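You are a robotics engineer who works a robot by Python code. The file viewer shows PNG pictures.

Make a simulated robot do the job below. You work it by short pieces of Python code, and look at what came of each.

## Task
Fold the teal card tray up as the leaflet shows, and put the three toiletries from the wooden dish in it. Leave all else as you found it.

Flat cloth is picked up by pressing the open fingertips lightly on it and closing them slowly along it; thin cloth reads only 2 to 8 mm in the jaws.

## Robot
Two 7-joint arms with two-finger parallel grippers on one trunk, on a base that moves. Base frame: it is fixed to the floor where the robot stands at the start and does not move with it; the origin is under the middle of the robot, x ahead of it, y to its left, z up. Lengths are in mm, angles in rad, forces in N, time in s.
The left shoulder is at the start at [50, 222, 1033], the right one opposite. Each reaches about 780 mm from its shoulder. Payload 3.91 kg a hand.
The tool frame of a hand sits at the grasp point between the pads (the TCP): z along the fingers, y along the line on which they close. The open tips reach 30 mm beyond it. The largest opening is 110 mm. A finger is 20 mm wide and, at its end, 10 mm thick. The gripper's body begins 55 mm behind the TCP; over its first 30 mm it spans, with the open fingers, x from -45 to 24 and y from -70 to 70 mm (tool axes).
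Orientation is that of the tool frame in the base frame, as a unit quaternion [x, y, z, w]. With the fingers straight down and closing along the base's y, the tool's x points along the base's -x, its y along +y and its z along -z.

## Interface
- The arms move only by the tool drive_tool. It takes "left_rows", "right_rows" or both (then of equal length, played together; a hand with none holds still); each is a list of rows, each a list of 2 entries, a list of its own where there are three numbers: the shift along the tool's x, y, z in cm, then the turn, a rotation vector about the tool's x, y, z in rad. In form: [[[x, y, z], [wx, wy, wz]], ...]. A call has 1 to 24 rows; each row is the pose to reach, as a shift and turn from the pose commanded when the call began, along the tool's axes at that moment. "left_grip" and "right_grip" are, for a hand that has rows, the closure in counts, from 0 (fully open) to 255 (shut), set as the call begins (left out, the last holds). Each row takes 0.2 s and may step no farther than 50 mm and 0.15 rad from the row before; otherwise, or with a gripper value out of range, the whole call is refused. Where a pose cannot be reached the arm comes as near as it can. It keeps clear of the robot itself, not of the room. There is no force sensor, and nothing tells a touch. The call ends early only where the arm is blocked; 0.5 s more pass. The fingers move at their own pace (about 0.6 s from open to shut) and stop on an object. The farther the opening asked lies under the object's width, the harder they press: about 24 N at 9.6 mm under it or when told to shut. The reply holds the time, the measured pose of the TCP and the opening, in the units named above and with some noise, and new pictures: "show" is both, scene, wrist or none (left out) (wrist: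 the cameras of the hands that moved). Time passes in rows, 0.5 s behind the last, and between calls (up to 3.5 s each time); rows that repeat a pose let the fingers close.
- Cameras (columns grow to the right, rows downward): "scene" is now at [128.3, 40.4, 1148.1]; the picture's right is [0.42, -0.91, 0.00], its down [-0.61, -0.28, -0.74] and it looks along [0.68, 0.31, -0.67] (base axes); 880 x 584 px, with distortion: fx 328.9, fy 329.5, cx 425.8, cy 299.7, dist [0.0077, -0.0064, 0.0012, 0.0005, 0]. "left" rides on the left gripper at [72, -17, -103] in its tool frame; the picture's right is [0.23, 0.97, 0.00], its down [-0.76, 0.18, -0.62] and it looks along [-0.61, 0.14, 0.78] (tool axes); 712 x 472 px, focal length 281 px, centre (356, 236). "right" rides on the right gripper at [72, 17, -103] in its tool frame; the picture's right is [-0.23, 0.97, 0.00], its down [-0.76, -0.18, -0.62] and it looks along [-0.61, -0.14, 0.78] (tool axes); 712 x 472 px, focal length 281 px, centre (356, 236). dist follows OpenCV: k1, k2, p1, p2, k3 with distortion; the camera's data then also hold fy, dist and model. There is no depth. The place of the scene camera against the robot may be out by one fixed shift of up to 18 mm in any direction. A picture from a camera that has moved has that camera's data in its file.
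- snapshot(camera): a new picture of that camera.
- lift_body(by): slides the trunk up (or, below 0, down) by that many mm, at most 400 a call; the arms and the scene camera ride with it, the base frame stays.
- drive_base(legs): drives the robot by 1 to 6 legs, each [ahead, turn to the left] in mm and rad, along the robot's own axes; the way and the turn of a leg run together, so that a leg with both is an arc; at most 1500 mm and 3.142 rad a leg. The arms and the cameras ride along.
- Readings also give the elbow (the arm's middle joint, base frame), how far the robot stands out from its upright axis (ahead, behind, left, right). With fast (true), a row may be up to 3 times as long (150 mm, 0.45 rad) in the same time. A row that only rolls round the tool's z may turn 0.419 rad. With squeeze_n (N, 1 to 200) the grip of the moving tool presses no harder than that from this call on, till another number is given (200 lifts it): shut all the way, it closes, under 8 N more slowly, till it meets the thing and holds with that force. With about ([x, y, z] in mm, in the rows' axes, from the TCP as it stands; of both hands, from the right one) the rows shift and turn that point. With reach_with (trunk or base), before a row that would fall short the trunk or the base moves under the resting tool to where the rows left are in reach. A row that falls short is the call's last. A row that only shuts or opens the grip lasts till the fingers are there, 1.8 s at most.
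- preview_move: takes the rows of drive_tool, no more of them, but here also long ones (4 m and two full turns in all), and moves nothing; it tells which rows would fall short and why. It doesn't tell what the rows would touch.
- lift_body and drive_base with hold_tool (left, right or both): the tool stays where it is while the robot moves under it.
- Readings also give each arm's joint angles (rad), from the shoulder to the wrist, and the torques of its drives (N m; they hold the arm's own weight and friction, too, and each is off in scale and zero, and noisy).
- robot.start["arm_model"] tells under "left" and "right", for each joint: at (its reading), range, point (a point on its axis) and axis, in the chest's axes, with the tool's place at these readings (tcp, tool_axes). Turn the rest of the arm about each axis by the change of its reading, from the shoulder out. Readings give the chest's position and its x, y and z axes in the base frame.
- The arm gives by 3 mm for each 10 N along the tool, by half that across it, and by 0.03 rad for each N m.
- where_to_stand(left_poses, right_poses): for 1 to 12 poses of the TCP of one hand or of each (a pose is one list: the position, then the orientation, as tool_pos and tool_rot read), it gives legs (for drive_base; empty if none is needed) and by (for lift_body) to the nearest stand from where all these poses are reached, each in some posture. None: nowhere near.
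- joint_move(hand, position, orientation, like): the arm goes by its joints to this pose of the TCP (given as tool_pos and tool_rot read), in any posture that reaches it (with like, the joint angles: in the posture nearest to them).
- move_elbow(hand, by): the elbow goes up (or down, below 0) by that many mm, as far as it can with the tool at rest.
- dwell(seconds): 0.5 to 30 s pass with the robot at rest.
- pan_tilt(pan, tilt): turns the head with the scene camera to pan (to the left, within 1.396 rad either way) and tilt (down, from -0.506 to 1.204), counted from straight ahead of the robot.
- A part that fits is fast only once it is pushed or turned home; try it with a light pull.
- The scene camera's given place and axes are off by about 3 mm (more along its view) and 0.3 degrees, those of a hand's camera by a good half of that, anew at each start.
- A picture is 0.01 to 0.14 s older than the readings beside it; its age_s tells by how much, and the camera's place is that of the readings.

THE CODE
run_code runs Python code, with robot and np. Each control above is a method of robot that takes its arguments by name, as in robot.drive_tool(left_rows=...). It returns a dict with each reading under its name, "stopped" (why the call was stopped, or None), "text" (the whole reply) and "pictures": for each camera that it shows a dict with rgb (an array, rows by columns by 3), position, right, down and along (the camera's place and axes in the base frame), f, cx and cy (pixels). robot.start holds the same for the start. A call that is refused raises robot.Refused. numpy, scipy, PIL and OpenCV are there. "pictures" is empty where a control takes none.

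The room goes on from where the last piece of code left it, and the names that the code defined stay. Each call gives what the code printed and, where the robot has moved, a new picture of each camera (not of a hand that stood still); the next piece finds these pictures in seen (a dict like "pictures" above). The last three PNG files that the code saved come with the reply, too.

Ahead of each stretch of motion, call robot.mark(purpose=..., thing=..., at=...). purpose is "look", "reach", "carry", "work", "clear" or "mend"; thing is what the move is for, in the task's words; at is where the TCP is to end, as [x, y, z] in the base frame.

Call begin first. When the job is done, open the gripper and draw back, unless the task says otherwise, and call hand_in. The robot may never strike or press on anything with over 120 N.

Request:
begin()

```text
The code runs in /workdir/runs/start0.
t: 0.0
left_tool_pos: [238.5, 246.0, 1048.3]
left_tool_rot: [0.0, 1.0, -0.001, 0.0]
left_gripper_width: 110.1
left_joint angles: [0.178, 2.25, 0.487, 2.286, -0.637, 1.553, -2.32]
left_joint torques: [3.11, 7.33, 2.5, -3.56, 0.11, 0.0, -0.05]
left_elbow: [33.3, 449.3, 1225.3]
right_tool_pos: [341.4, -9.3, 990.3]
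right_tool_rot: [0.001, 1.0, 0.0, 0.0]
right_gripper_width: 109.9
right_joint angles: [1.85, 0.3, -1.37, 1.829, -1.234, 1.766, -1.552]
right_joint torques: [11.12, 1.02, 5.49, -1.7, 0.03, -0.03, 0.15]
right_elbow: [326.9, -289.4, 1114.7]
trunk travel left (down, up): [-275.0, 207.0]
robot x, y, heading: [0.7, -1.2, 0.0]
stands out: [398.0, 293.0, 521.0, 348.0]
chest position: [0.3, 0.1, 1034.0]
chest axes: [[1.0, 0.0, 0.0], [0.0, 1.0, 0.0], [0.0, 0.0, 1.0]]
head pan, tilt: [0.429, 0.73]
at 0 s; pictures: scene, right, left
```

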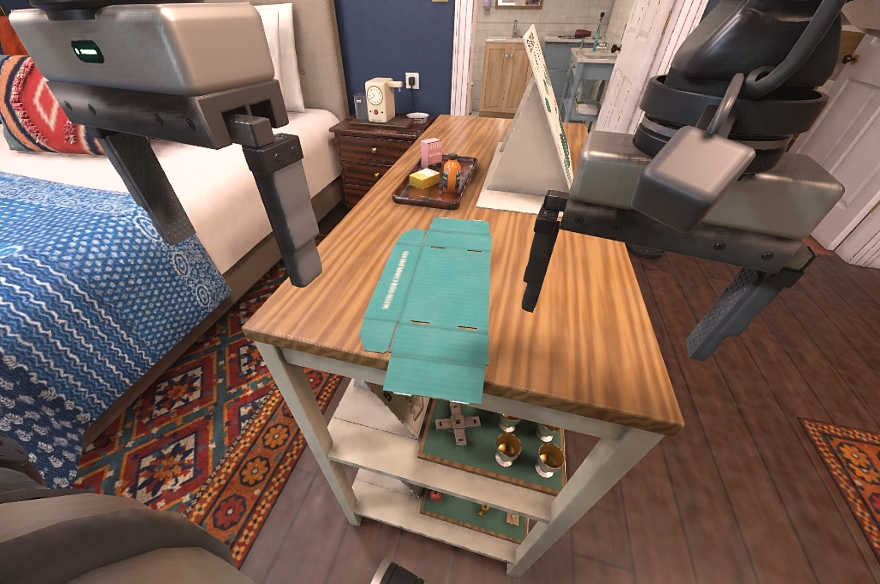

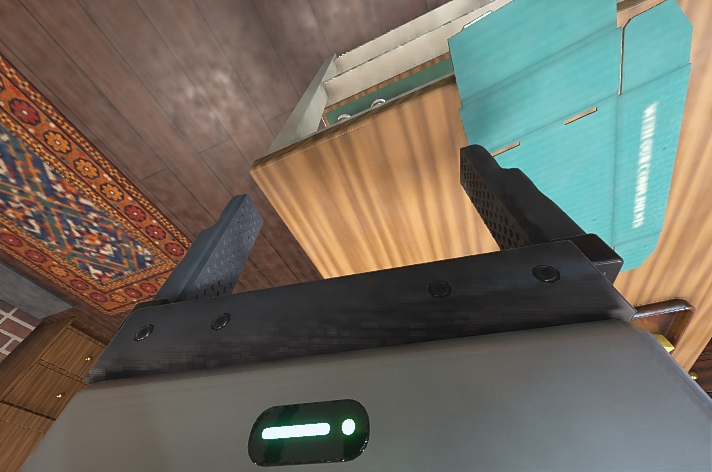

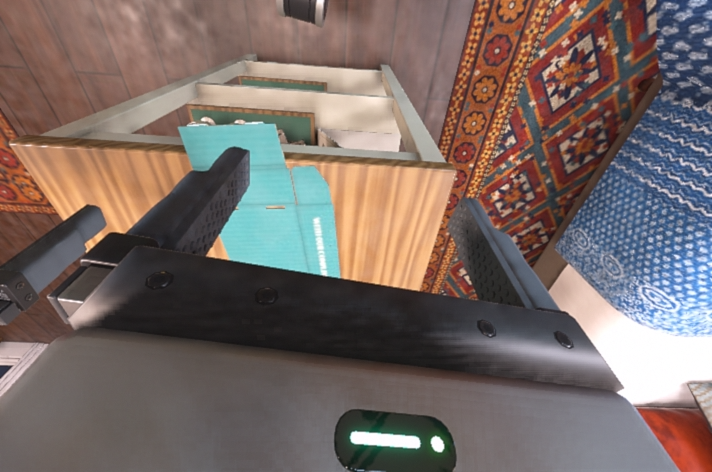

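```python
import numpy as np, cv2, json
from PIL import Image
s=robot.start
for k,v in s.items():
    if k!='pictures': print(k, v)
for c,p in s['pictures'].items():
    print(c,{k:(v if k!='rgb' else v.shape) for k,v in p.items()})
im=Image.fromarray(s['pictures']['scene']['rgb'])
im.crop((340,10,620,230)).resize((1400,1100),Image.LANCZOS).save('a.png')
im.crop((320,200,540,420)).resize((1100,1100),Image.LANCZOS).save('b.png')
```

```text
stopped None
text t: 0.0
left_tool_pos: [238.5, 246.0, 1048.3]
left_tool_rot: [0.0, 1.0, -0.001, 0.0]
left_gripper_width: 110.1
left_joint angles: [0.178, 2.25, 0.487, 2.286, -0.637, 1.553, -2.32]
left_joint torques: [3.11, 7.33, 2.5, -3.56, 0.11, 0.0, -0.05]
left_elbow: [33.3, 449.3, 1225.3]
right_tool_pos: [341.4, -9.3, 990.3]
right_tool_rot: [0.001, 1.0, 0.0, 0.0]
right_gripper_width: 109.9
right_joint angles: [1.85, 0.3, -1.37, 1.829, -1.234, 1.766, -1.552]
right_joint torques: [11.12, 1.02, 5.49, -1.7, 0.03, -0.03, 0.15]
right_elbow: [326.9, -289.4, 1114.7]
trunk travel left (down, up): [-275.0, 207.0]
robot x, y, heading: [0.7, -1.2, 0.0]
stands out: [398.0, 293.0, 521.0, 348.0]
chest position: [0.3, 0.1, 1034.0]
chest axes: [[1.0, 0.0, 0.0], [0.0, 1.0, 0.0], [0.0, 0.0, 1.0]]
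head pan, tilt: [0.429, 0.73]
t 0.0
left_tool_pos [238.5, 246.0, 1048.3]
left_tool_rot [0.0, 1.0, -0.001, 0.0]
left_gripper_width 110.1
left_joint angles [0.178, 2.25, 0.487, 2.286, -0.637, 1.553, -2.32]
left_joint torques [3.11, 7.33, 2.5, -3.56, 0.11, 0.0, -0.05]
left_elbow [33.3, 449.3, 1225.3]
right_tool_pos [341.4, -9.3, 990.3]
right_tool_rot [0.001, 1.0, 0.0, 0.0]
right_gripper_width 109.9
right_joint angles [1.85, 0.3, -1.37, 1.829, -1.234, 1.766, -1.552]
right_joint torques [11.12, 1.02, 5.49, -1.7, 0.03, -0.03, 0.15]
right_elbow [326.9, -289.4, 1114.7]
trunk travel left (down, up) [-275.0, 207.0]
robot x, y, heading [0.7, -1.2, 0.0]
stands out [398.0, 293.0, 521.0, 348.0]
chest position [0.3, 0.1, 1034.0]
chest axes [[1.0, 0.0, 0.0], [0.0, 1.0, 0.0], [0.0, 0.0, 1.0]]
head pan, tilt [0.429, 0.73]
arm_model {'left': {'at': [0.17715, 2.24921, 0.4873, 2.28725, -0.6367, 1.55317, -2.31884], 'range': [[-1.15192, 2.96706], [-0.40143, 2.56563], [-2.56563, 2.56563], [0.03491, 2.51327], [-2.86234, 2.86234], [-2.00713, 2.00713], [-3.00197, 3.00197]], 'point': [[50.0, 157.8, 0.0], [50.0, 222.2, 0.0], [40.1, 291.7, 55.2], [33.2, 448.1, 194.1], [104.8, 388.4, 208.6], [238.0, 244.9, 205.1], [238.0, 244.9, 150.1]], 'axis': [[0.0, -1.0, 0.0], [0.9843, 0.0, 0.1762], [0.1106, -0.7786, -0.6178], [0.5821, 0.5545, -0.5947], [-0.6802, 0.7329, 0.0176], [0.733, 0.6803, -0.0002], [0.0001, 0.0002, 1.0]], 'slides': [False, False, False, False, False, False, False], 'tcp': [238.0, 244.9, 15.1], 'tool_axes': [[-1.0, -0.0001, 0.0001], [-0.0001, 1.0, -0.0002], [-0.0001, -0.0002, -1.0]]}, 'right': {'at': [1.8504, 0.30037, -1.37078, 1.82945, -1.23412, 1.76592, -1.55125], 'range': [[-1.15192, 2.96706], [-0.40143, 2.56563], [-2.56563, 2.56563], [0.03491, 2.51327], [-2.86234, 2.86234], [-2.00713, 2.00713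], [-3.00197, 3.00197]], 'point': [[50.0, -157.8, 0.0], [50.0, -222.2, 0.0], [132.0, -248.7, 23.5], [327.7, -291.6, 83.9], [344.9, -202.1, 108.3], [341.3, -10.1, 146.4], [341.3, -10.0, 91.4]], 'axis': [[0.0, -1.0, 0.0], [0.276, 0.0, -0.9612], [0.9181, -0.2959, 0.2637], [-0.327, -0.1897, 0.9258], [-0.0184, 0.9807, 0.1945], [-0.9998, -0.0187, -0.0001], [0.0001, 0.0007, -1.0]], 'slides': [False, False, False, False, False, False, False], 'tcp': [341.3, -9.9, -43.6], 'tool_axes': [[-1.0, 0.0008, -0.0001], [0.0008, 1.0, 0.0007], [0.0001, 0.0007, -1.0]]}}
scene {'position': array([ 128.3,   40.4, 1148.1]), 'right': array([ 0.4156, -0.9096,  0.    ]), 'down': array([-0.6067, -0.2772, -0.745 ]), 'along': array([ 0.6776,  0.3096, -0.667 ]), 'f': 328.9, 'cx': 425.8, 'cy': 299.7, 'fy': 329.5, 'dist': array([ 0.0077, -0.0064,  0.0012,  0.0005,  0.    ]), 'model': 'radial', 'age_s': 0.019, 'rgb': (584, 880, 3)}
right {'position': array([ 269.9,    6.4, 1091. ]), 'right': array([2.276e-01, 9.738e-01, 2.000e-04]), 'down': array([ 0.7617, -0.1781,  0.623 ]), 'along': array([ 0.6066, -0.1417, -0.7823]), 'f': 280.9, 'cx': 356.0, 'cy': 236.0, 'age_s': 0.029, 'rgb': (472, 712, 3)}
left {'position': array([ 165.5,  228.4, 1151.7]), 'right': array([-2.264e-01,  9.740e-01,  1.000e-04]), 'down': array([0.7613, 0.1768, 0.6238]), 'along': array([ 0.6076,  0.1413, -0.7816]), 'f': 280.9, 'cx': 356.0, 'cy': 236.0, 'age_s': 0.049, 'rgb': (472, 712, 3)}
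at 0 s; pictures: a.png, b.png
```

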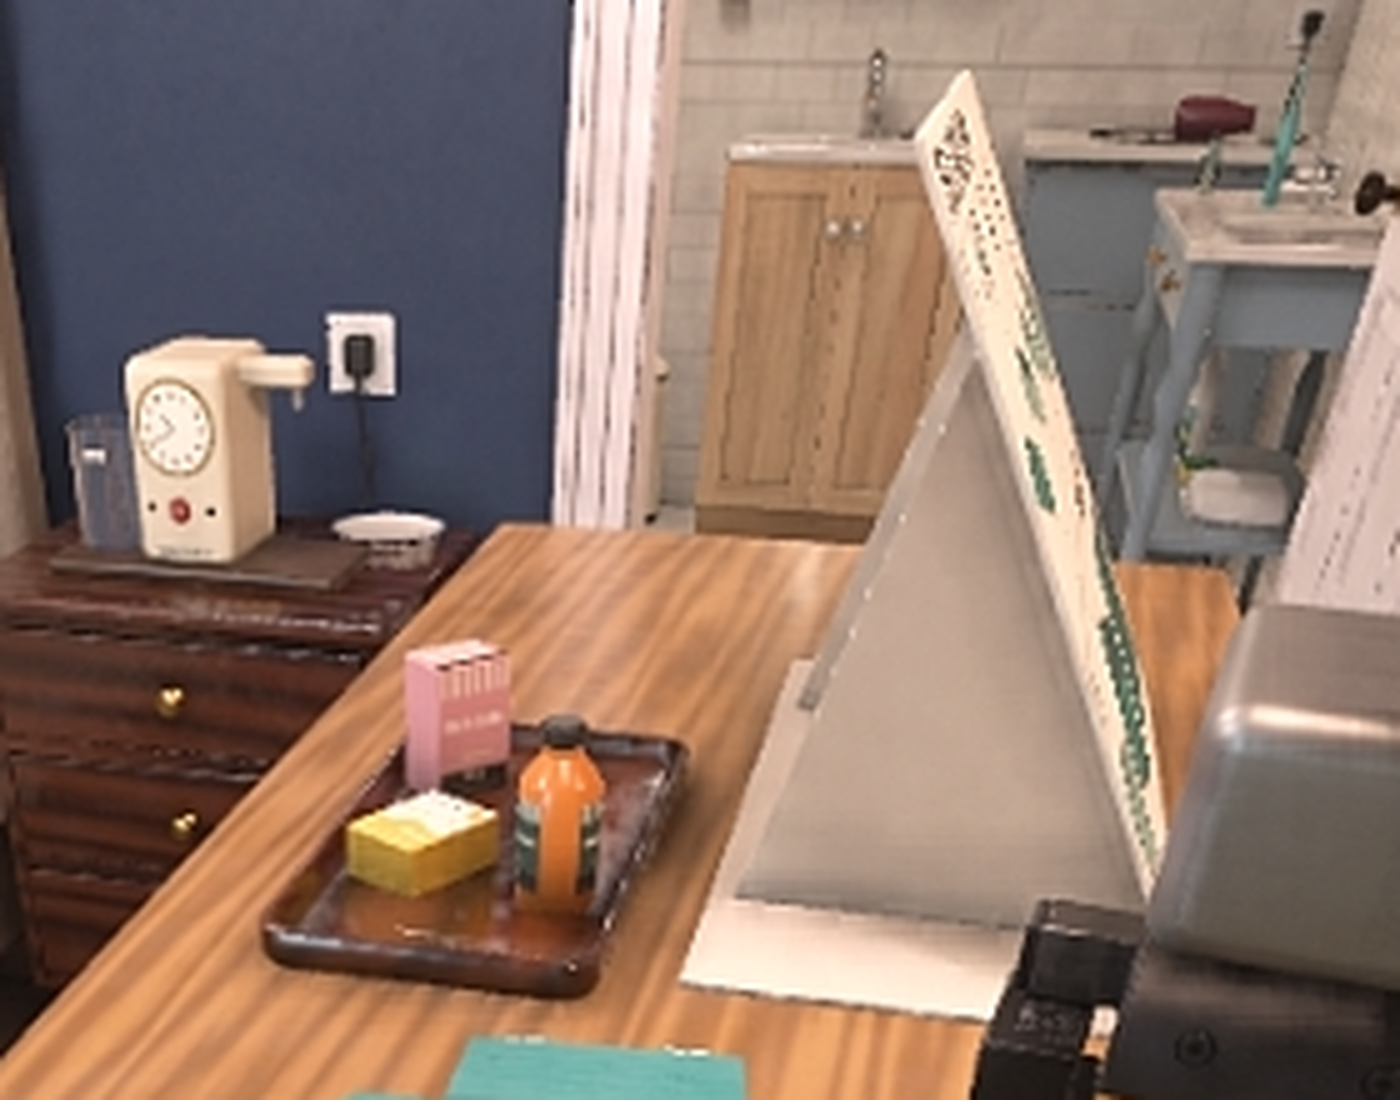

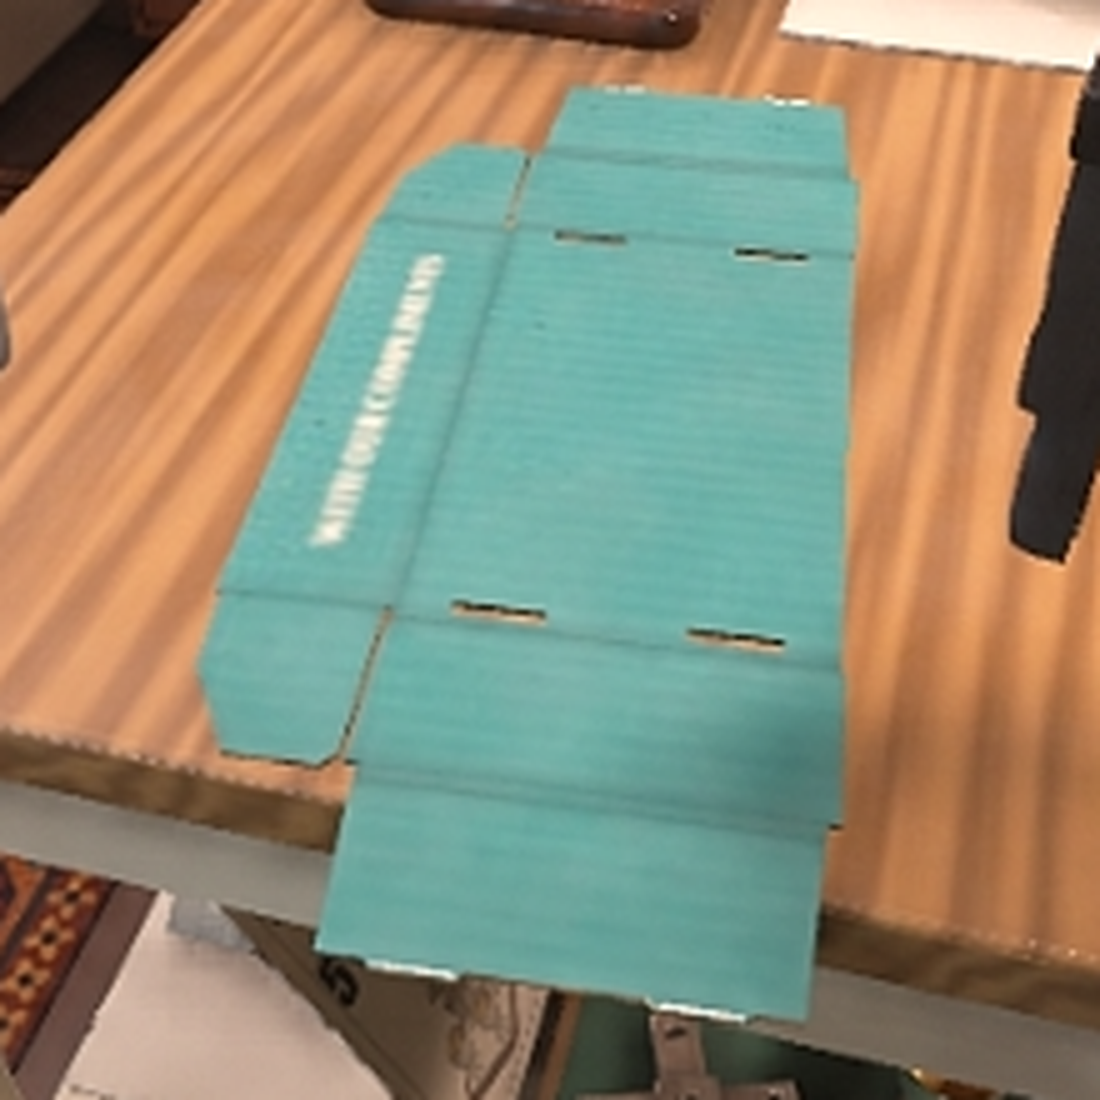

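```python
from scipy.spatial.transform import Rotation as Rot
np.set_printoptions(precision=3,suppress=True,linewidth=160)
def ray(p,uv):
    u,v=uv
    if 'dist' in p and p.get('dist') is not None:
        K=np.array([[p['f'],0,p['cx']],[0,p.get('fy',p['f']),p['cy']],[0,0,1]])
        x,y=cv2.undistortPoints(np.array([[[u,v]]],float),K,np.array(p['dist'],float))[0,0]
    else:
        x=(u-p['cx'])/p['f']; y=(v-p['cy'])/p['f']
    d=np.array(p['right'])*x+np.array(p['down'])*y+np.array(p['along'])
    return np.array(p['position'],float),d/np.linalg.norm(d)
def proj(p,P):
    P=np.atleast_2d(np.array(P,float))-np.array(p['position'])
    c=np.stack([P@p['right'],P@p['down'],P@p['along']],1)
    x=c[:,0]/c[:,2];y=c[:,1]/c[:,2]
    if p.get('dist') is not None:
        k1,k2,p1,p2,k3=p['dist'];r2=x*x+y*y
        f=1+k1*r2+k2*r2*r2+k3*r2**3
        x,y=x*f+2*p1*x*y+p2*(r2+2*x*x), y*f+p1*(r2+2*y*y)+2*p2*x*y
    return np.stack([x*p['f']+p['cx'],y*p.get('fy',p['f'])+p['cy']],1)
def onz(p,uv,z):
    o,d=ray(p,uv); return o+d*(z-o[2])/d[2]
def tri(*obs):
    A=np.zeros((3,3));b=np.zeros(3);R=[]
    for p,uv in obs:
        o,d=ray(p,uv);M=np.eye(3)-np.outer(d,d);A+=M;b+=M@o;R.append((o,M))
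    X=np.linalg.solve(A,b)
    return X,[round(float(np.linalg.norm(M@(X-o))),1) for o,M in R]
def zoom(p,box,k,name,grid=20,pts=None):
    im=Image.fromarray(p['rgb']).crop(box); im=im.resize((int(im.width*k),int(im.height*k)),Image.BICUBIC)
    a=np.array(im).copy()
    if grid:
        for u in range((box[0]//grid+1)*grid,box[2],grid):
            x=int((u+.5-box[0])*k); cv2.line(a,(x,0),(x,10),(255,255,0),1); cv2.putText(a,str(u),(x-12,22),0,.4,(255,255,0),1)
        for v in range((box[1]//grid+1)*grid,box[3],grid):
            y=int((v+.5-box[1])*k); cv2.line(a,(0,y),(10,y),(255,255,0),1); cv2.putText(a,str(v),(12,y+4),0,.4,(255,255,0),1)
    if pts is not None:
        for u,v in proj(p,pts):
            cv2.circle(a,(int((u+.5-box[0])*k),int((v+.5-box[1])*k)),3,(255,0,0),-1)
    Image.fromarray(a).save(name)
S0=s['pictures']
zoom(S0['right'],(420,0,712,290),4,'a.png')
zoom(S0['left'],(160,100,360,290),5,'b.png')
```

```text
at 0 s; pictures: a.png, b.png
```

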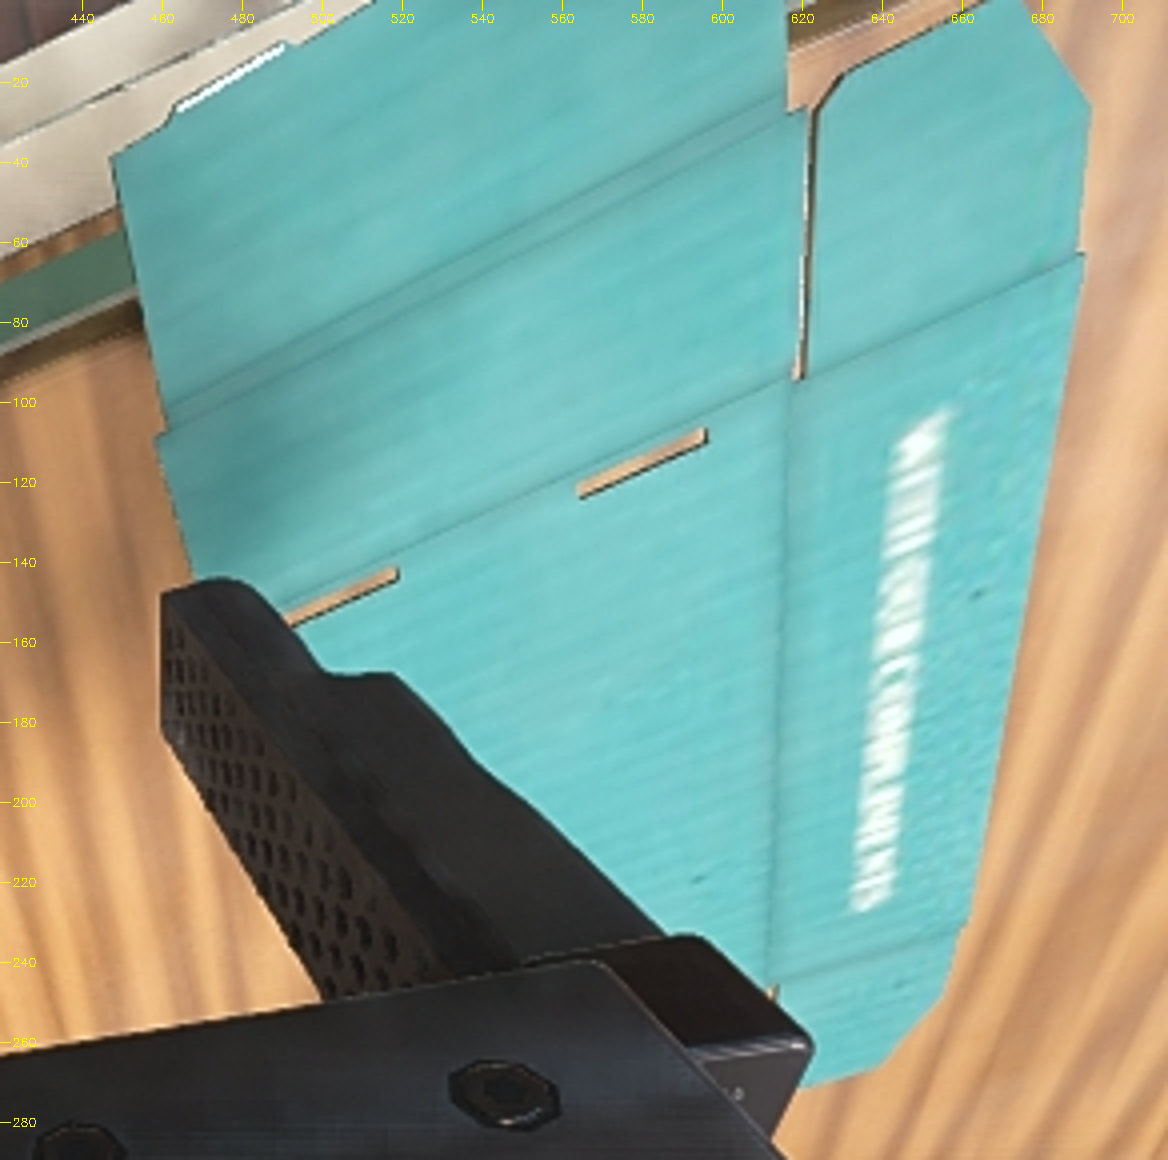

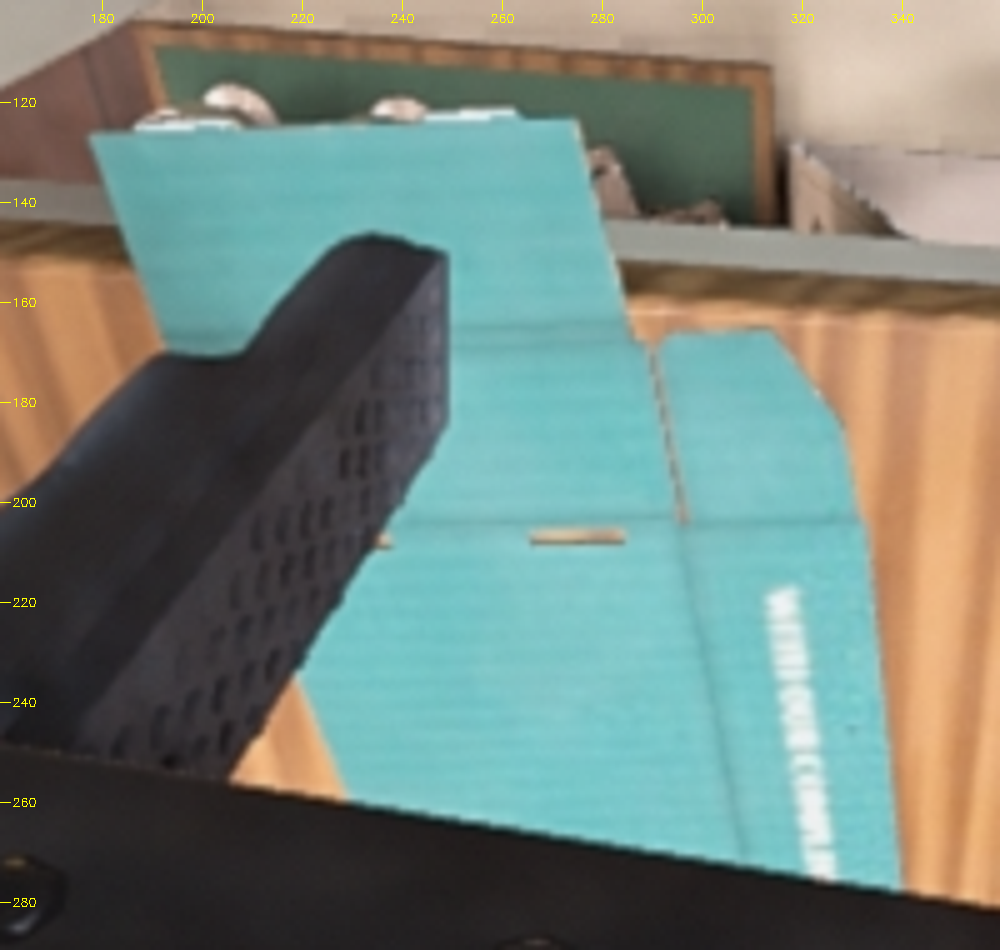

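```python
def sb(x,y): return (320+x/5-.5,200+y/5-.5)
def ra(x,y): return (420+x/4-.5,y/4-.5)
def lb(x,y): return (160+x/5-.5,100+y/5-.5)
C,R_,L=S0['scene'],S0['right'],S0['left']
M={
'flapcornerR':(sb(808,1019),ra(110,157),lb(90,135)),
'flapcornerL':(sb(314,948),None,lb(578,120)),
'slitend':(sb(388,606),ra(798,378),lb(684,522)),
'earnotch':(sb(217,592),ra(1084,254),lb(862,522)),
'slotL_l':(sb(453,608),ra(706,436),lb(625,537)),
'slotL_r':(sb(546,616),ra(579,492),lb(531,538)),
'earcorner':(sb(198,668),ra(1091,105),lb(843,420)),
'farslit':(sb(510,226),ra(776,986),None),
}
for k,(a,b,c) in M.items():
    obs=[(p,uv) for p,uv in ((C,a),(R_,b),(L,c)) if uv]
    print(k,tri(*obs), tri(*obs[1:]) if len(obs)==3 else '')
```

```text
flapcornerR (array([301.372,  65.275, 854.837]), [7.4, 3.4, 5.2]) (array([299.541,  66.24 , 847.998]), [0.7, 0.7])
flapcornerL (array([280.761, 164.213, 846.33 ]), [6.2, 6.2]) 
slitend (array([368.611, 194.947, 852.571]), [7.5, 4.0, 4.4]) (array([367.129, 197.621, 847.815]), [0.9, 0.9])
earnotch (array([357.661, 238.446, 851.853]), [6.6, 3.7, 3.7]) (array([355.874, 241.409, 848.944]), [1.2, 1.2])
slotL_l (array([376.442, 180.809, 851.611]), [7.0, 3.8, 3.9]) (array([375.043, 183.326, 847.559]), [1.0, 1.0])
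slotL_r (array([381.828, 157.766, 852.814]), [7.3, 3.8, 4.2]) (array([380.612, 160.097, 848.115]), [0.8, 0.8])
earcorner (array([332.606, 228.759, 851.559]), [7.8, 3.4, 5.0]) (array([330.379, 232.228, 847.592]), [0.3, 0.3])
farslit (array([515.783, 223.96 , 872.848]), [3.1, 3.1])
at 0 s; pictures: none, as the robot has not moved
```

```python
A=np.zeros((3,3));b=np.zeros(3)
for k,(a,bb,c) in M.items():
    if bb and c:
        X=tri((R_,bb),(L,c))[0]; o,d=ray(C,a); Mx=np.eye(3)-np.outer(d,d); A+=Mx;b+=Mx@(X-o)
for k in ['farslit']:
    X=onz(R_,M[k][1],848); o,d=ray(C,M[k][0]); Mx=np.eye(3)-np.outer(d,d); A+=Mx;b+=Mx@(X-o)
# table corners
for a,cam,uv in [((243,328),L,(456,170)),((684,425),L,(8,142)),((684,425),R_,(250,167))]:
    X=onz(cam,uv,846.5); print(X); o,d=ray(C,a); Mx=np.eye(3)-np.outer(d,d); A+=Mx;b+=Mx@(X-o)
sh=np.linalg.solve(A,b);print('shift',sh)
def fixs(p,shift=None):
    q=dict(p);q['position']=np.array(p['position'])+(sh if shift is None else shift);return q
C=fixs(S0['scene'])
pts={'flapR':(808,1019),'flapL':(314,948),'rollR':(826,830),'wallR':(841,826),'baseNR':(843,667),'baseFR':(853,257),'farwallR':(858,183),'farflapR':(842,106),'farflapL':(572,87),'farrollL':(545,150),'baseFL':(512,228),'baseNL':(392,610),'earN':(217,592),'earF':(383,213),'earNtip1':(222,752),'earNtip2':(325,765),'earFtip':(465,144),'earFtip2':(520,148)}
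W={k:onz(C,sb(*v),848) for k,v in pts.items()}
for k,v in W.items(): print(k,v)
e=W['baseFR']-W['baseNR'];print(np.arctan2(e[1],e[0]),np.linalg.norm(e))
for k,uv in {'tNL':(243,328),'tNR':(684,425),'tFL':(440,115),'tFR':(586,124),'standNL':(476,206),'dishNL':(393,202),'dishNR':(458,209)}.items(): print(k,onz(C,uv,846.5))
```

```text
[279.976 375.224 846.5  ]
[ 360.649 -118.108  846.5  ]
[ 357.1   -115.254  846.5  ]
shift [-13.533   2.8    -0.233]
flapR [300.207  66.517 848.   ]
flapL [272.956 165.626 848.   ]
rollR [346.768  76.904 848.   ]
wallR [349.223  74.175 848.   ]
baseNR [395.735  87.48  848.   ]
baseFR [571.963 136.35  848.   ]
farwallR [617.552 147.866 848.   ]
farflapR [668.34  168.723 848.   ]
farflapL [640.066 266.305 848.   ]
farrollL [592.889 256.345 848.   ]
baseFL [541.389 245.329 848.   ]
baseNL [366.888 197.439 848.   ]
earN [353.886 241.488 848.   ]
earF [531.664 289.179 848.   ]
earNtip1 [309.618 211.706 848.   ]
earNtip2 [316.248 187.891 848.   ]
earFtip [584.783 284.349 848.   ]
earFtip2 [590.446 265.101 848.   ]
0.2705086722947039 182.8783541211199
tNL [277.73  369.432 846.5  ]
tNR [ 360.417 -117.61   846.5  ]
tFL [1366.593  558.022  846.5  ]
tFR [1458.236   60.187  846.5  ]
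standNL [719.739 208.546 846.5  ]
dishNL [666.241 369.309 846.5  ]
dishNR [692.448 236.942 846.5  ]
at 0 s; pictures: none, as the robot has not moved
```

```python
for k,uv in {'obj':(645,258),'door':(850,265),'door2':(825,252),'rug':(800,420),'legNR':(512,573),'legNL':(355,524),'wheel':(400,572)}.items(): print(k,onz(C,uv,0))
robot.mark(purpose="look",thing="floor beside the table, in front of the leaflet",at=[341,-9,990])
r=robot.pan_tilt(pan=-0.45,tilt=0.75)
print(r['text'])
```

```text
obj [2181.165 -477.509    0.   ]
door [ 2620.862 -1596.029     0.   ]
door2 [ 2732.926 -1511.483     0.   ]
rug [1252.783 -967.141    0.   ]
legNR [370.419 -96.587   0.   ]
legNL [288.379 353.789   0.   ]
wheel [245.917 180.515   0.   ]
t: 1.6
left_tool_pos: [238.4, 246.0, 1048.3]
left_tool_rot: [0.0, 1.0, -0.001, 0.0]
left_gripper_width: 110.1
left_joint angles: [0.178, 2.25, 0.487, 2.286, -0.637, 1.553, -2.32]
left_joint torques: [2.97, 7.4, 2.46, -3.54, 0.1, -0.02, -0.06]
left_elbow: [33.3, 449.3, 1225.3]
right_tool_pos: [341.4, -9.3, 990.3]
right_tool_rot: [0.001, 1.0, 0.0, 0.0]
right_gripper_width: 109.9
right_joint angles: [1.85, 0.3, -1.37, 1.829, -1.234, 1.766, -1.552]
right_joint torques: [11.27, 1.51, 5.64, -1.66, 0.04, -0.04, 0.17]
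right_elbow: [326.9, -289.4, 1114.7]
trunk travel left (down, up): [-275.0, 207.0]
robot x, y, heading: [0.7, -1.2, 0.0]
stands out: [398.0, 293.0, 521.0, 348.0]
chest position: [0.3, 0.1, 1034.0]
chest axes: [[1.0, 0.0, 0.0], [0.0, 1.0, 0.0], [0.0, 0.0, 1.0]]
head pan, tilt: [-0.449, 0.749]
at 2 s; pictures: scene
```

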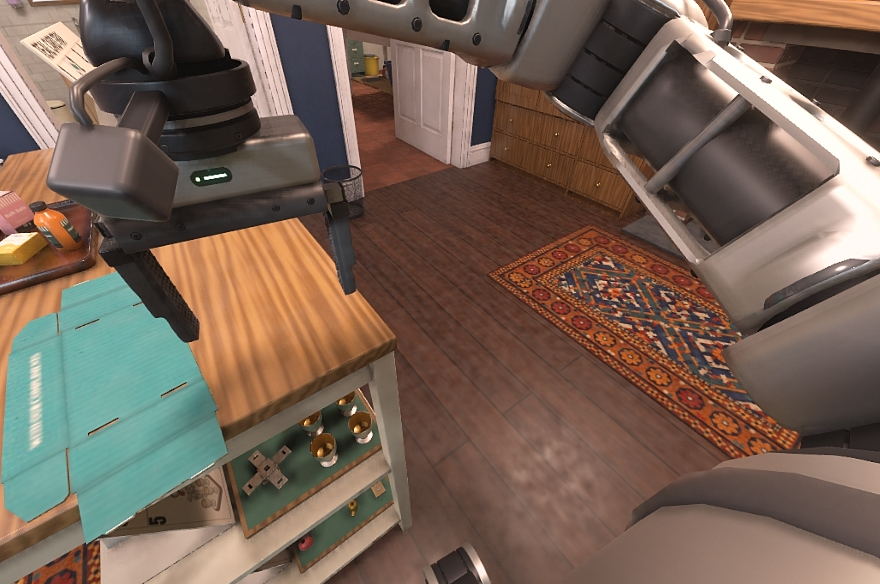

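```python
C2raw=r['pictures']['scene']
print({k:v for k,v in C2raw.items() if k!='rgb'})
C2=fixs(C2raw)
def sa(x,y): return (340+x/5-.5,10+y/5-.5)
for k,uv in {'bottle':(556,905),'soapN':(420,895),'soapL':(350,872),'soapR':(497,860),'pinkN':(437,795),'pinkR':(510,780)}.items(): print(k,onz(C,sa(*uv),851))
for k,uv in {'standNL':(682,983),'standFL':(792,660),'tri':(737,895)}.items(): print(k,onz(C,sa(*uv),848))
zoom(C2,(0,0,220,320),4,'a.png',pts=list(W.values()))
zoom(C2,(0,250,440,584),2.5,'b.png',pts=list(W.values())+[[360,-117,846.5]])
for k,uv in {'rug':(489,274),'rug2':(785,465),'rug3':(590,226),'wheel':(460,570),'bin':(345,215)}.items(): print(k,onz(C2,uv,0))
```

```text
{'position': array([ 126.6,  -41.6, 1146.2]), 'right': array([-0.434, -0.901,  0.   ]), 'down': array([-0.614,  0.295, -0.732]), 'along': array([ 0.66 , -0.318, -0.681]), 'f': 328.9, 'cx': 425.8, 'cy': 299.7, 'fy': 329.5, 'dist': array([ 0.008, -0.006,  0.001,  0.001,  0.   ]), 'model': 'radial', 'age_s': 0.041}
bottle [758.075 278.347 851.   ]
soapN [743.205 335.875 851.   ]
soapL [752.607 374.619 851.   ]
soapR [792.095 320.2   851.   ]
pinkN [852.929 377.591 851.   ]
pinkR [886.238 352.906 851.   ]
standNL [716.224 207.768 848.   ]
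standFL [1142.257  279.317  848.   ]
tri [807.194 212.292 848.   ]
rug [1259.052 -981.76     0.   ]
rug2 [  -18.881 -1300.566     0.   ]
rug3 [ 1399.014 -1882.031     0.   ]
wheel [ 215.165 -190.591    0.   ]
bin [2260.938 -438.829    0.   ]
at 2 s; pictures: a.png, b.png
```

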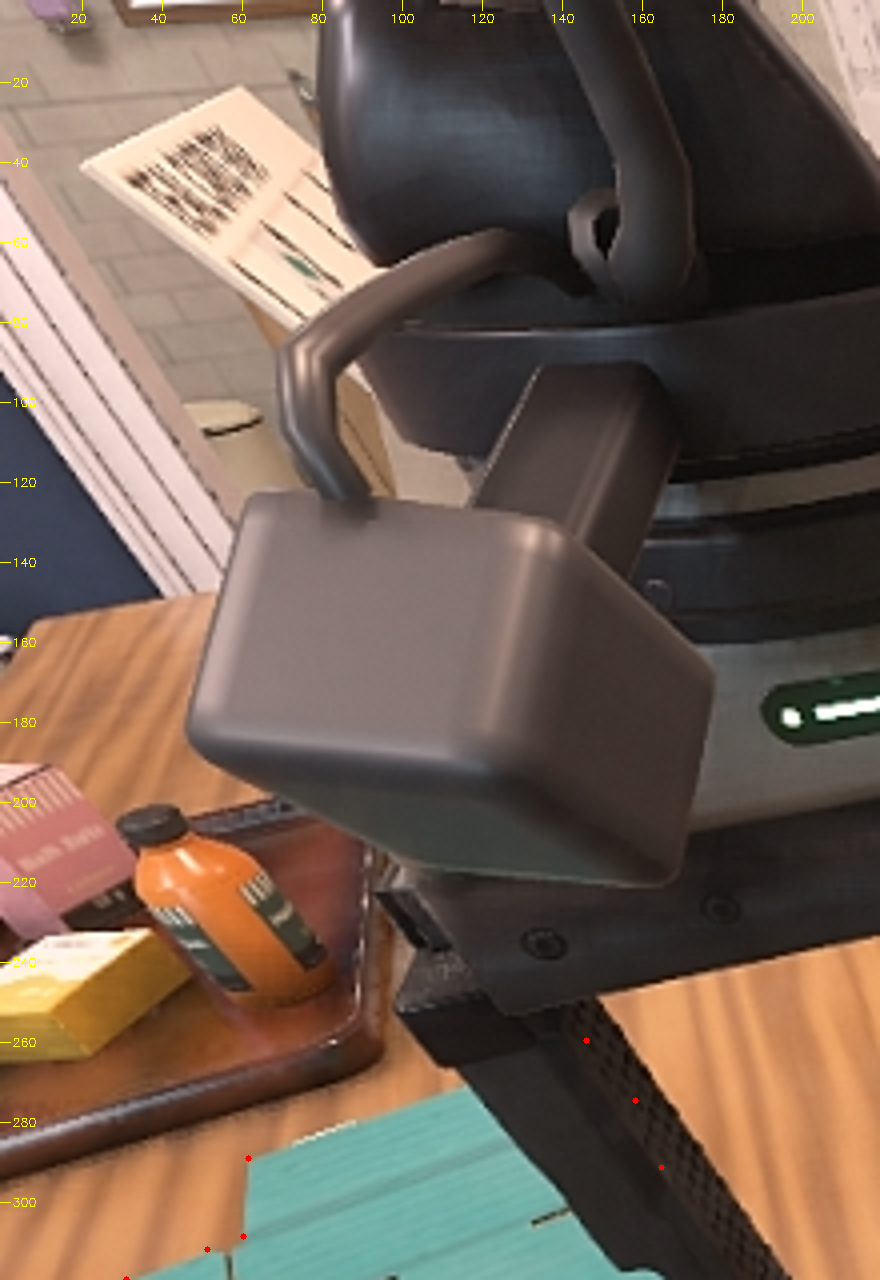

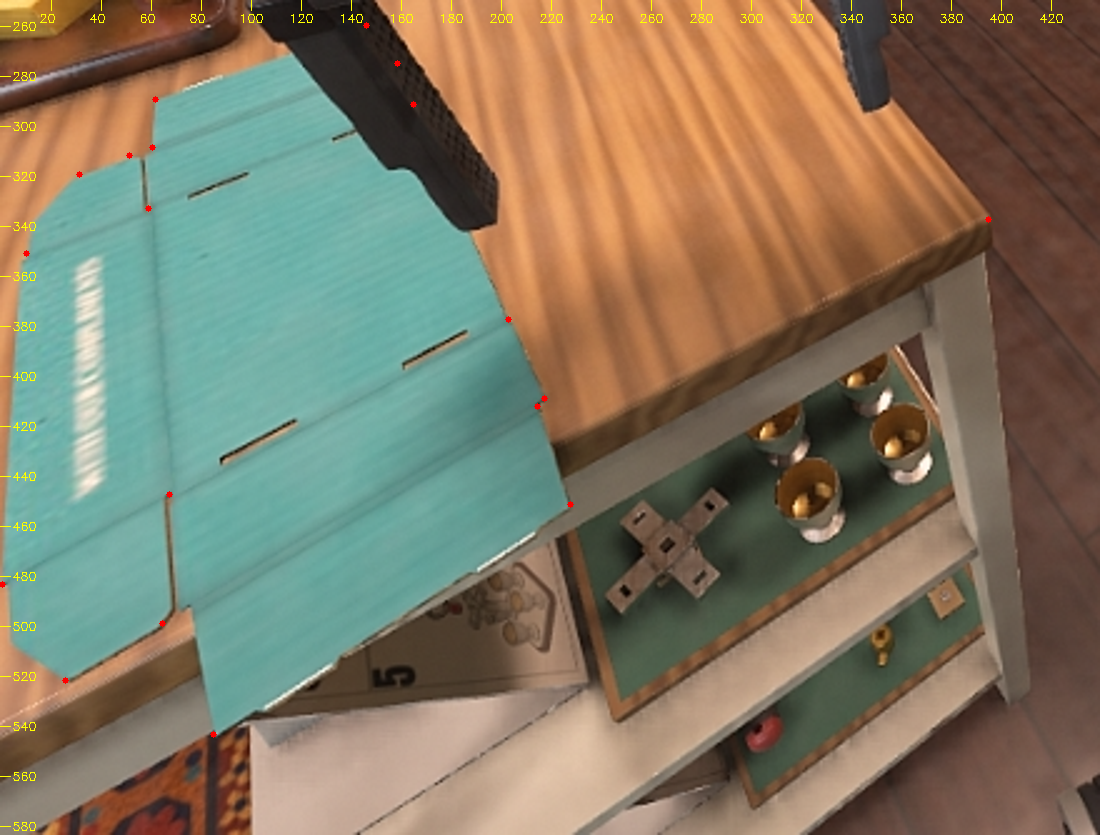

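```python
th=0.169; TU=np.array([np.cos(th),np.sin(th),0]); TV=np.array([-np.sin(th),np.cos(th),0]); T0=np.array([360,-117,0.])
def tab(P): P=np.array(P)-T0; return np.array([P@TU,P@TV,P[2]])
for k,uv,z in [('bedframe',(230,322),0),('bedframe2',(85,450),0),('bedframe3',(340,215),0),('bedframe hi',(230,300),250),('mattress',(338,115),600),('night',(345,205),0)]:
    P=onz(C,uv,z);print(k,P,tab(P))
for k,P in {'bottle':(765,280,851),'soap':(772,347,851),'pink':(875,375,851),'standNL':(716,208,848),'standFL':(1142,279,848),'tNL':(279,372,846)}.items(): print(k,tab(P))
print('leaflet top',tri((C,sa(918,135)),(C2,(80/4-.5,165/4-.5))),tri((C,sa(965,70)),(C2,(241/4-.5,87/4-.5))))
zoom(C,(0,100,440,584),2.4,'a.png')
```

```text
bedframe [ 738.699 1374.867    0.   ] [ 624.231 1406.917    0.   ]
bedframe2 [  81.058 1329.471    0.   ] [ -31.676 1472.781    0.   ]
bedframe3 [1865.87  1536.009    0.   ] [1762.447 1376.177    0.   ]
bedframe hi [ 693.485 1187.337  250.   ] [ 548.12  1229.664  250.   ]
mattress [2108.333 1599.508  600.   ] [2012.136 1397.99   600.   ]
night [2016.056 1596.877    0.   ] [1920.732 1410.917    0.   ]
bottle [466.004 323.224 851.   ]
soap [484.174 388.093 851.   ]
pink [590.416 398.369 851.   ]
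standNL [405.592 260.492 848.   ]
standFL [837.465 258.829 848.   ]
tNL [  2.402 495.657 846.   ]
leaflet top (array([ 709.656,  164.734, 1113.906]), [0.8, 0.8]) (array([1151.055,  237.364, 1114.235]), [0.7, 0.7])
at 2 s; pictures: a.png
```

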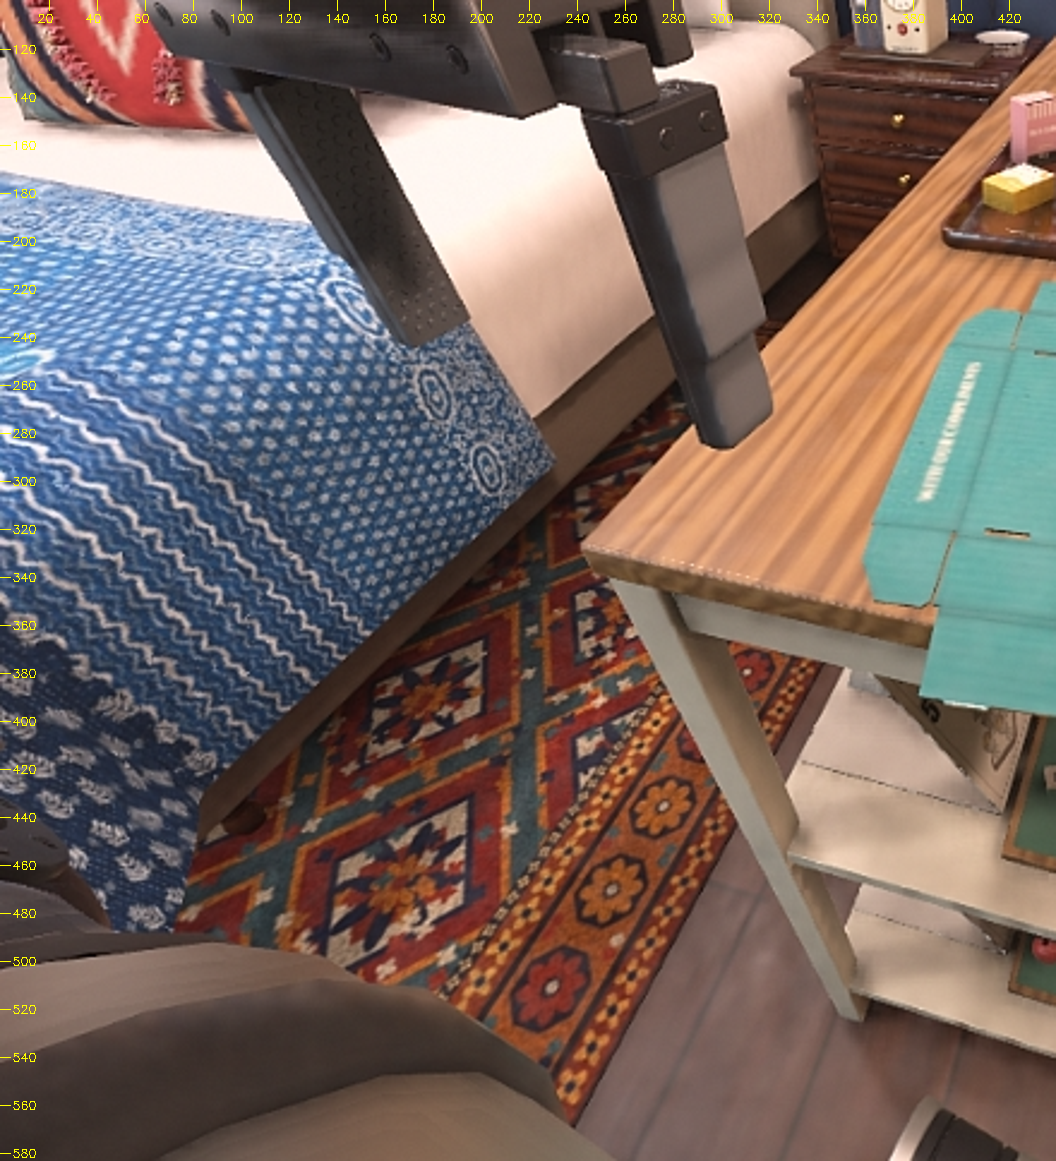

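```python
from scipy.optimize import least_squares, minimize
AM=s['arm_model']
def fk(hand,q,chest=(0,0,1034.),allpts=False):
    m=AM[hand];Rm=np.eye(3);t=np.zeros(3);P=[]
    for i in range(7):
        a=np.array(m['axis'][i]);a=a/np.linalg.norm(a);p=np.array(m['point'][i])
        P.append(Rm@p+t+chest)
        Ri=Rot.from_rotvec(a*(q[i]-m['at'][i])).as_matrix()
        t=Rm@(p-Ri@p)+t;Rm=Rm@Ri
    pos=Rm@np.array(m['tcp'])+t+chest; Rt=Rm@np.array(m['tool_axes']).T
    return (pos,Rt,np.array(P)) if allpts else (pos,Rt)
def ik(hand,pos,Rt,q0,chest=(0,0,1034.),w=0.02,margin=0.05):
    lo,hi=np.array(AM[hand]['range']).T; lo=lo+margin;hi=hi-margin
    q0=np.clip(q0,lo+1e-4,hi-1e-4)
    def f(q):
        p,Rr=fk(hand,q,chest)
        return np.r_[(p-pos)/10,Rot.from_matrix(Rr@Rt.T).as_rotvec()*20,w*(q-q0)]
    z=least_squares(f,q0,bounds=(lo,hi),max_nfev=60)
    return z.x,np.linalg.norm(z.fun[:3])*10,np.linalg.norm(z.fun[3:6])/20
o,d=ray(C,sa(1150,890));t=(393-(o-T0)@TU)/(d@TU);Pb=o+t*d;print(Pb,tab(Pb),tab((710,165,1114)))
def camR(hand):
    p=S0[hand];Rt=Rot.from_quat(s[hand+'_tool_rot']).as_matrix()
    return Rt.T@(p['position']-np.array(s[hand+'_tool_pos'])),Rt.T@np.stack([p['right'],p['down'],p['along']],1)
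CAM={h:camR(h) for h in ('left','right')};print(CAM)
def vcam(hand,pos,Rt):
    o,Rc=CAM[hand];A=Rt@Rc
    return dict(position=pos+Rt@o,right=A[:,0],down=A[:,1],along=A[:,2],f=280.9,cx=356,cy=236)
```

```text
[730.632  47.382 908.902] [393.     99.701 908.902] [ 392.445  219.114 1114.   ]
{'left': (array([  73.   ,  -17.807, -103.365]), array([[ 0.226, -0.761, -0.608],
       [ 0.974,  0.176,  0.143],
       [-0.002, -0.624,  0.781]])), 'right': (array([  71.531,   15.557, -100.7  ]), array([[-0.226, -0.762, -0.607],
       [ 0.974, -0.177, -0.14 ],
       [-0.   , -0.623,  0.782]]))}
at 2 s; pictures: none, as the robot has not moved
```

```python
CAM={'left':(np.array([72,-17,-103.]),CAM['left'][1]),'right':(np.array([72,17,-103.]),CAM['right'][1])}
def T2B(u,v,z): return T0+TU*u+TV*v+np.array([0,0,z])
def leaf(a,b): return T2B(393+447*a,66+153*b,850+264*b)
G=np.array([leaf(a,b) for a in np.linspace(0.02,.98,5) for b in np.linspace(0.03,.97,4)])
e1=TU;e2=(leaf(0,1)-leaf(0,0))/305
def occl(uv):  # signed depth into the gripper mask (fingers shut), right camera
    u,v=uv.T
    body=v-(300-(u-130)*0.15)
    fing=np.minimum(v-150,55-np.abs(u-355))
    return np.maximum(body,fing)
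def score(q):
    pos,Rt,P=fk('right',q,allpts=True);c=vcam('right',pos,Rt)
    dep=(G-c['position'])@c['along']
    if dep.min()<50: return 1e3-dep.min()
    uv=proj(c,G);a=proj(c,G+e1)-uv;b=proj(c,G+e2)-uv
    sv=np.array([np.linalg.svd(np.stack([x,y]),compute_uv=False)[1] for x,y in zip(a,b)])
    pen=np.sum(np.maximum(0,occl(uv))**2)+np.sum(np.maximum(0,5-uv)**2)+np.sum(np.maximum(0,uv[:,0]-707)**2)
    pen+=max(0,930-pos[2])**2+max(0,930-c['position'][2])**2+max(0,950-P[3,2])**2
    return -sv.min()-0.3*sv.mean()+pen*2e-4+0.004*np.sum((q-qR0)**2)
qR0=np.array(s['right_joint angles']);lo,hi=np.array(AM['right']['range']).T
rng=np.random.default_rng(0);res=[]
for i in range(14):
    q=np.clip(qR0+rng.normal(0,.7,7),lo+.15,hi-.15);q[3]=.5
    z=minimize(score,q,bounds=list(zip(np.maximum(lo+.12,[-9,-9,-9,.35,-9,-9,-9]),hi-.12)),method='L-BFGS-B',options=dict(maxiter=80))
    res.append((z.fun,z.x))
res.sort(key=lambda x:x[0])
for f,q in res[:6]:
    pos,Rt=fk('right',q);c=vcam('right',pos,Rt)
    print(round(f,3),q,pos,Rt[:,2],Rt[:,0],c['position'],proj(c,[leaf(0,0),leaf(0,1),leaf(1,1),leaf(1,0)]).round().tolist())
```

```text
-0.733 [ 1.451  0.412 -0.468  0.35  -0.89   1.716 -1.333] [ 614.479 -223.195 1080.745] [0.067 0.99  0.124] [ 0.012 -0.125  0.992] [ 625.4   -335.261 1139.087] [[463.0, 259.0], [402.0, 72.0], [660.0, -5.0], [718.0, 173.0]]
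-0.731 [ 1.547  0.503 -1.276  0.379 -0.14   1.629 -1.467] [ 614.999 -219.36  1076.064] [0.068 0.99  0.125] [ 0.003 -0.126  0.992] [ 625.214 -331.493 1134.407] [[462.0, 260.0], [401.0, 70.0], [661.0, -5.0], [718.0, 175.0]]
-0.73 [ 1.539  0.527 -1.232  0.426 -0.178  1.608 -1.44 ] [ 612.797 -221.692 1080.165] [0.071 0.99  0.124] [ 0.011 -0.125  0.992] [ 623.202 -333.807 1138.507] [[463.0, 260.0], [402.0, 72.0], [660.0, -5.0], [718.0, 173.0]]
-0.714 [ 1.996  0.468 -1.947  0.453 -0.721  1.494  0.736] [ 638.872 -278.227 1066.97 ] [ 0.32   0.488 -0.812] [ 0.761 -0.643 -0.086] [ 651.135 -384.796 1134.606] [[309.0, 156.0], [196.0, 299.0], [-7.0, 135.0], [104.0, -6.0]]
-0.703 [ 1.837  0.532 -1.782  0.401 -0.785  1.392  0.459] [ 660.624 -315.389 1012.628] [ 0.397  0.528 -0.751] [ 0.819 -0.573  0.03 ] [ 671.693 -421.67  1080.921] [[299.0, 186.0], [163.0, 304.0], [-6.0, 108.0], [129.0, -7.0]]
-0.609 [ 2.368  0.772 -2.435  0.974  0.592  1.378 -1.199] [ 538.119 -253.244 1234.17 ] [0.196 0.98  0.038] [ 0.245 -0.086  0.966] [ 551.685 -363.45  1295.428] [[521.0, 255.0], [432.0, 119.0], [629.0, -12.0], [715.0, 124.0]]
at 2 s; pictures: none, as the robot has not moved
```

```python
from scipy.spatial.transform import Slerp
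last=r
def meas(hand,rd=None):
    rd=rd or last
    return np.array(rd[hand+'_tool_pos'],float),Rot.from_quat(rd[hand+'_tool_rot']).as_matrix()
CMD={h:meas(h) for h in ('left','right')}
def frame(z,x=None,y=None):
    z=np.array(z,float);z/=np.linalg.norm(z)
    if x is not None:
        x=np.array(x,float);x-=z*(x@z);x/=np.linalg.norm(x);y=np.cross(z,x)
    else:
        y=np.array(y,float);y-=z*(y@z);y/=np.linalg.norm(y);x=np.cross(y,z)
    return np.stack([x,y,z],1)
def ang(A,B): return np.linalg.norm(Rot.from_matrix(A.T@B).as_rotvec())
def lerp(a,b,t):
    return (a[0]+(b[0]-a[0])*t, a[1]@Rot.from_rotvec(Rot.from_matrix(a[1].T@b[1]).as_rotvec()*t).as_matrix())
def seg(a,b,step=40,astep=0.13,n=None):
    if n is None: n=int(max(1,np.ceil(np.linalg.norm(b[0]-a[0])/step),np.ceil(ang(a[1],b[1])/astep)))
    return [lerp(a,b,(i+1)/n) for i in range(n)]
def path(hand,wps,step=40,astep=0.13,start=None):
    a=start or CMD[hand];out=[]
    for w in wps:
        b=(np.array(w[0],float),w[1] if w[1] is not None else a[1])
        out+=seg(a,b,w[2] if len(w)>2 else step,w[3] if len(w)>3 else astep);a=b
    return out
def torows(hand,poses):
    p0,R0=CMD[hand]
    return [[(R0.T@(p-p0)/10).round(4).tolist(),Rot.from_matrix(R0.T@Rr).as_rotvec().round(5).tolist()] for p,Rr in poses]
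def status(rd=None):
    rd=rd or last
    for h in ('left','right'):
        p,Rr=meas(h,rd)
        print(h,'pos',p,'err',(p-CMD[h][0]).round(1),'aerr',Rot.from_matrix(Rr@CMD[h][1].T).as_rotvec().round(3),'w',rd[h+'_gripper_width'],'q',rd[h+'_joint angles'],'elb',rd[h+'_elbow'],'tq',rd[h+'_joint torques'])
    print('t',rd['t'],'stopped',rd['stopped'],'chest',rd['chest position'])
def go(left=None,right=None,lg=None,rg=None,show=None,quiet=False,**kw):
    global last
    P={h:list(p) for h,p in (('left',left),('right',right)) if p}
    n=max(len(p) for p in P.values())
    for h in P: P[h]+= [P[h][-1]]*(n-len(P[h]))
    k=int(np.ceil(n/24));sz=int(np.ceil(n/k))
    for i in range(0,n,sz):
        a=dict(kw)
        for h in P: a[h+'_rows']=torows(h,P[h][i:i+sz])
        if i==0:
            if lg is not None: a['left_grip']=int(lg)
            if rg is not None: a['right_grip']=int(rg)
        if show and i+sz>=n: a['show']=show
        last=robot.drive_tool(**a)
        if last['stopped']:
            print('STOPPED',last['text'])
            for h in P: CMD[h]=meas(h)
            return False
        for h in P: CMD[h]=P[h][i:i+sz][-1]
    if not quiet: status()
    return True
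def pv(left=None,right=None):
    a={}
    P={h:list(p) for h,p in (('left',left),('right',right)) if p}
    n=max(len(p) for p in P.values())
    for h in P:
        p=P[h]+[P[h][-1]]*(n-len(P[h]))
        idx=np.unique(np.linspace(0,n-1,min(n,24)).round().astype(int))
        a[h+'_rows']=torows(h,[p[i] for i in idx])
    z=robot.preview_move(**a);print(z['text']);return z
Rlook=frame([0.067,0.99,0.10],x=[0,0,1])
pl=path('right',[((612,-215,1075),Rlook)],astep=0.14)
print(len(pl));z=pv(right=pl);print(z.keys())
```

```text
16
every row is in reach
dict_keys(['stopped', 'text', 'every row is in reach', 'pictures'])
at 2 s; pictures: scene
```

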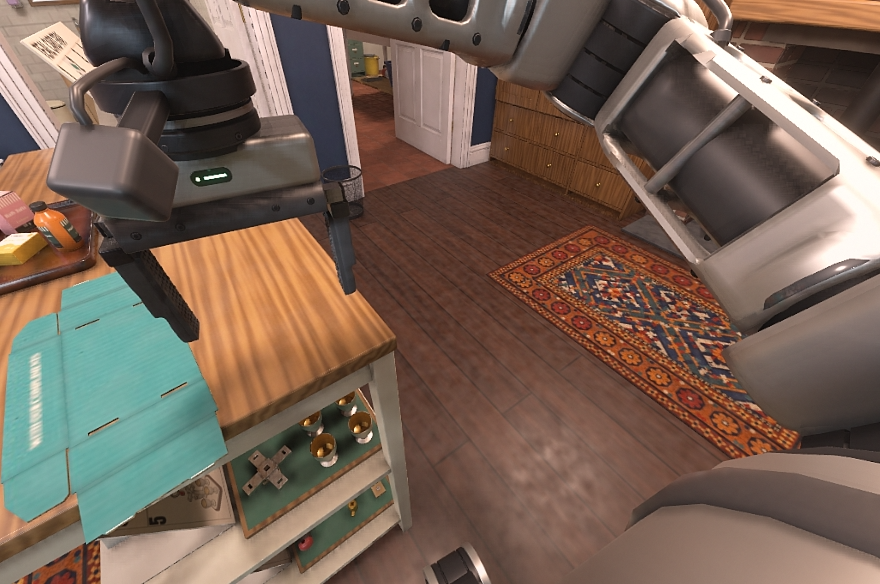

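```python
robot.mark(purpose="look",thing="leaflet",at=[612,-215,1075])
go(right=pl,rg=255,show='wrist')
def snap(cam): return robot.snapshot(camera=cam)['pictures'][cam]
def avg(cam,n=6):
    ps=[snap(cam) for i in range(n)];p=dict(ps[-1]);p['rgb']=np.mean([x['rgb'] for x in ps],0).round().astype(np.uint8);return p
def rect(p,o,e1,e2,w,h,k,name=None):
    a,b=np.meshgrid(np.arange(int(w*k))/k,np.arange(int(h*k))/k)
    P=o+a.reshape(-1,1)*e1+b.reshape(-1,1)*e2
    uv=proj(p,P).astype(np.float32)
    im=cv2.remap(p['rgb'],uv[:,0].reshape(a.shape),uv[:,1].reshape(a.shape),cv2.INTER_CUBIC)
    if name: Image.fromarray(im).save(name)
    return im
LF=avg('right')
rect(LF,leaf(0,1)-TU*20+e2*20,TU,-e2,490,345,3,'a.png');
```

```text
left pos [ 238.5  246.  1048.3] err [0.1 0.  0. ] aerr [0. 0. 0.] w 110.1 q [0.178, 2.25, 0.487, 2.288, -0.637, 1.553, -2.32] elb [33.3, 449.3, 1225.3] tq [2.79, 7.5, 2.48, -3.54, 0.11, 0.01, -0.05]
right pos [ 611.7 -217.4 1073.5] err [-0.3 -2.4 -1.5] aerr [-0.002  0.003  0.002] w 0.0 q [1.477, 0.501, -0.942, 0.442, -0.459, 1.62, -1.401] elb [320.3, -350.0, 1018.9] tq [15.38, 1.27, 3.1, 2.82, 0.92, -0.28, 0.12]
t 5.3 stopped None chest [0.3, 0.1, 1034.0]
at 5 s; pictures: scene, right, a.png
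```

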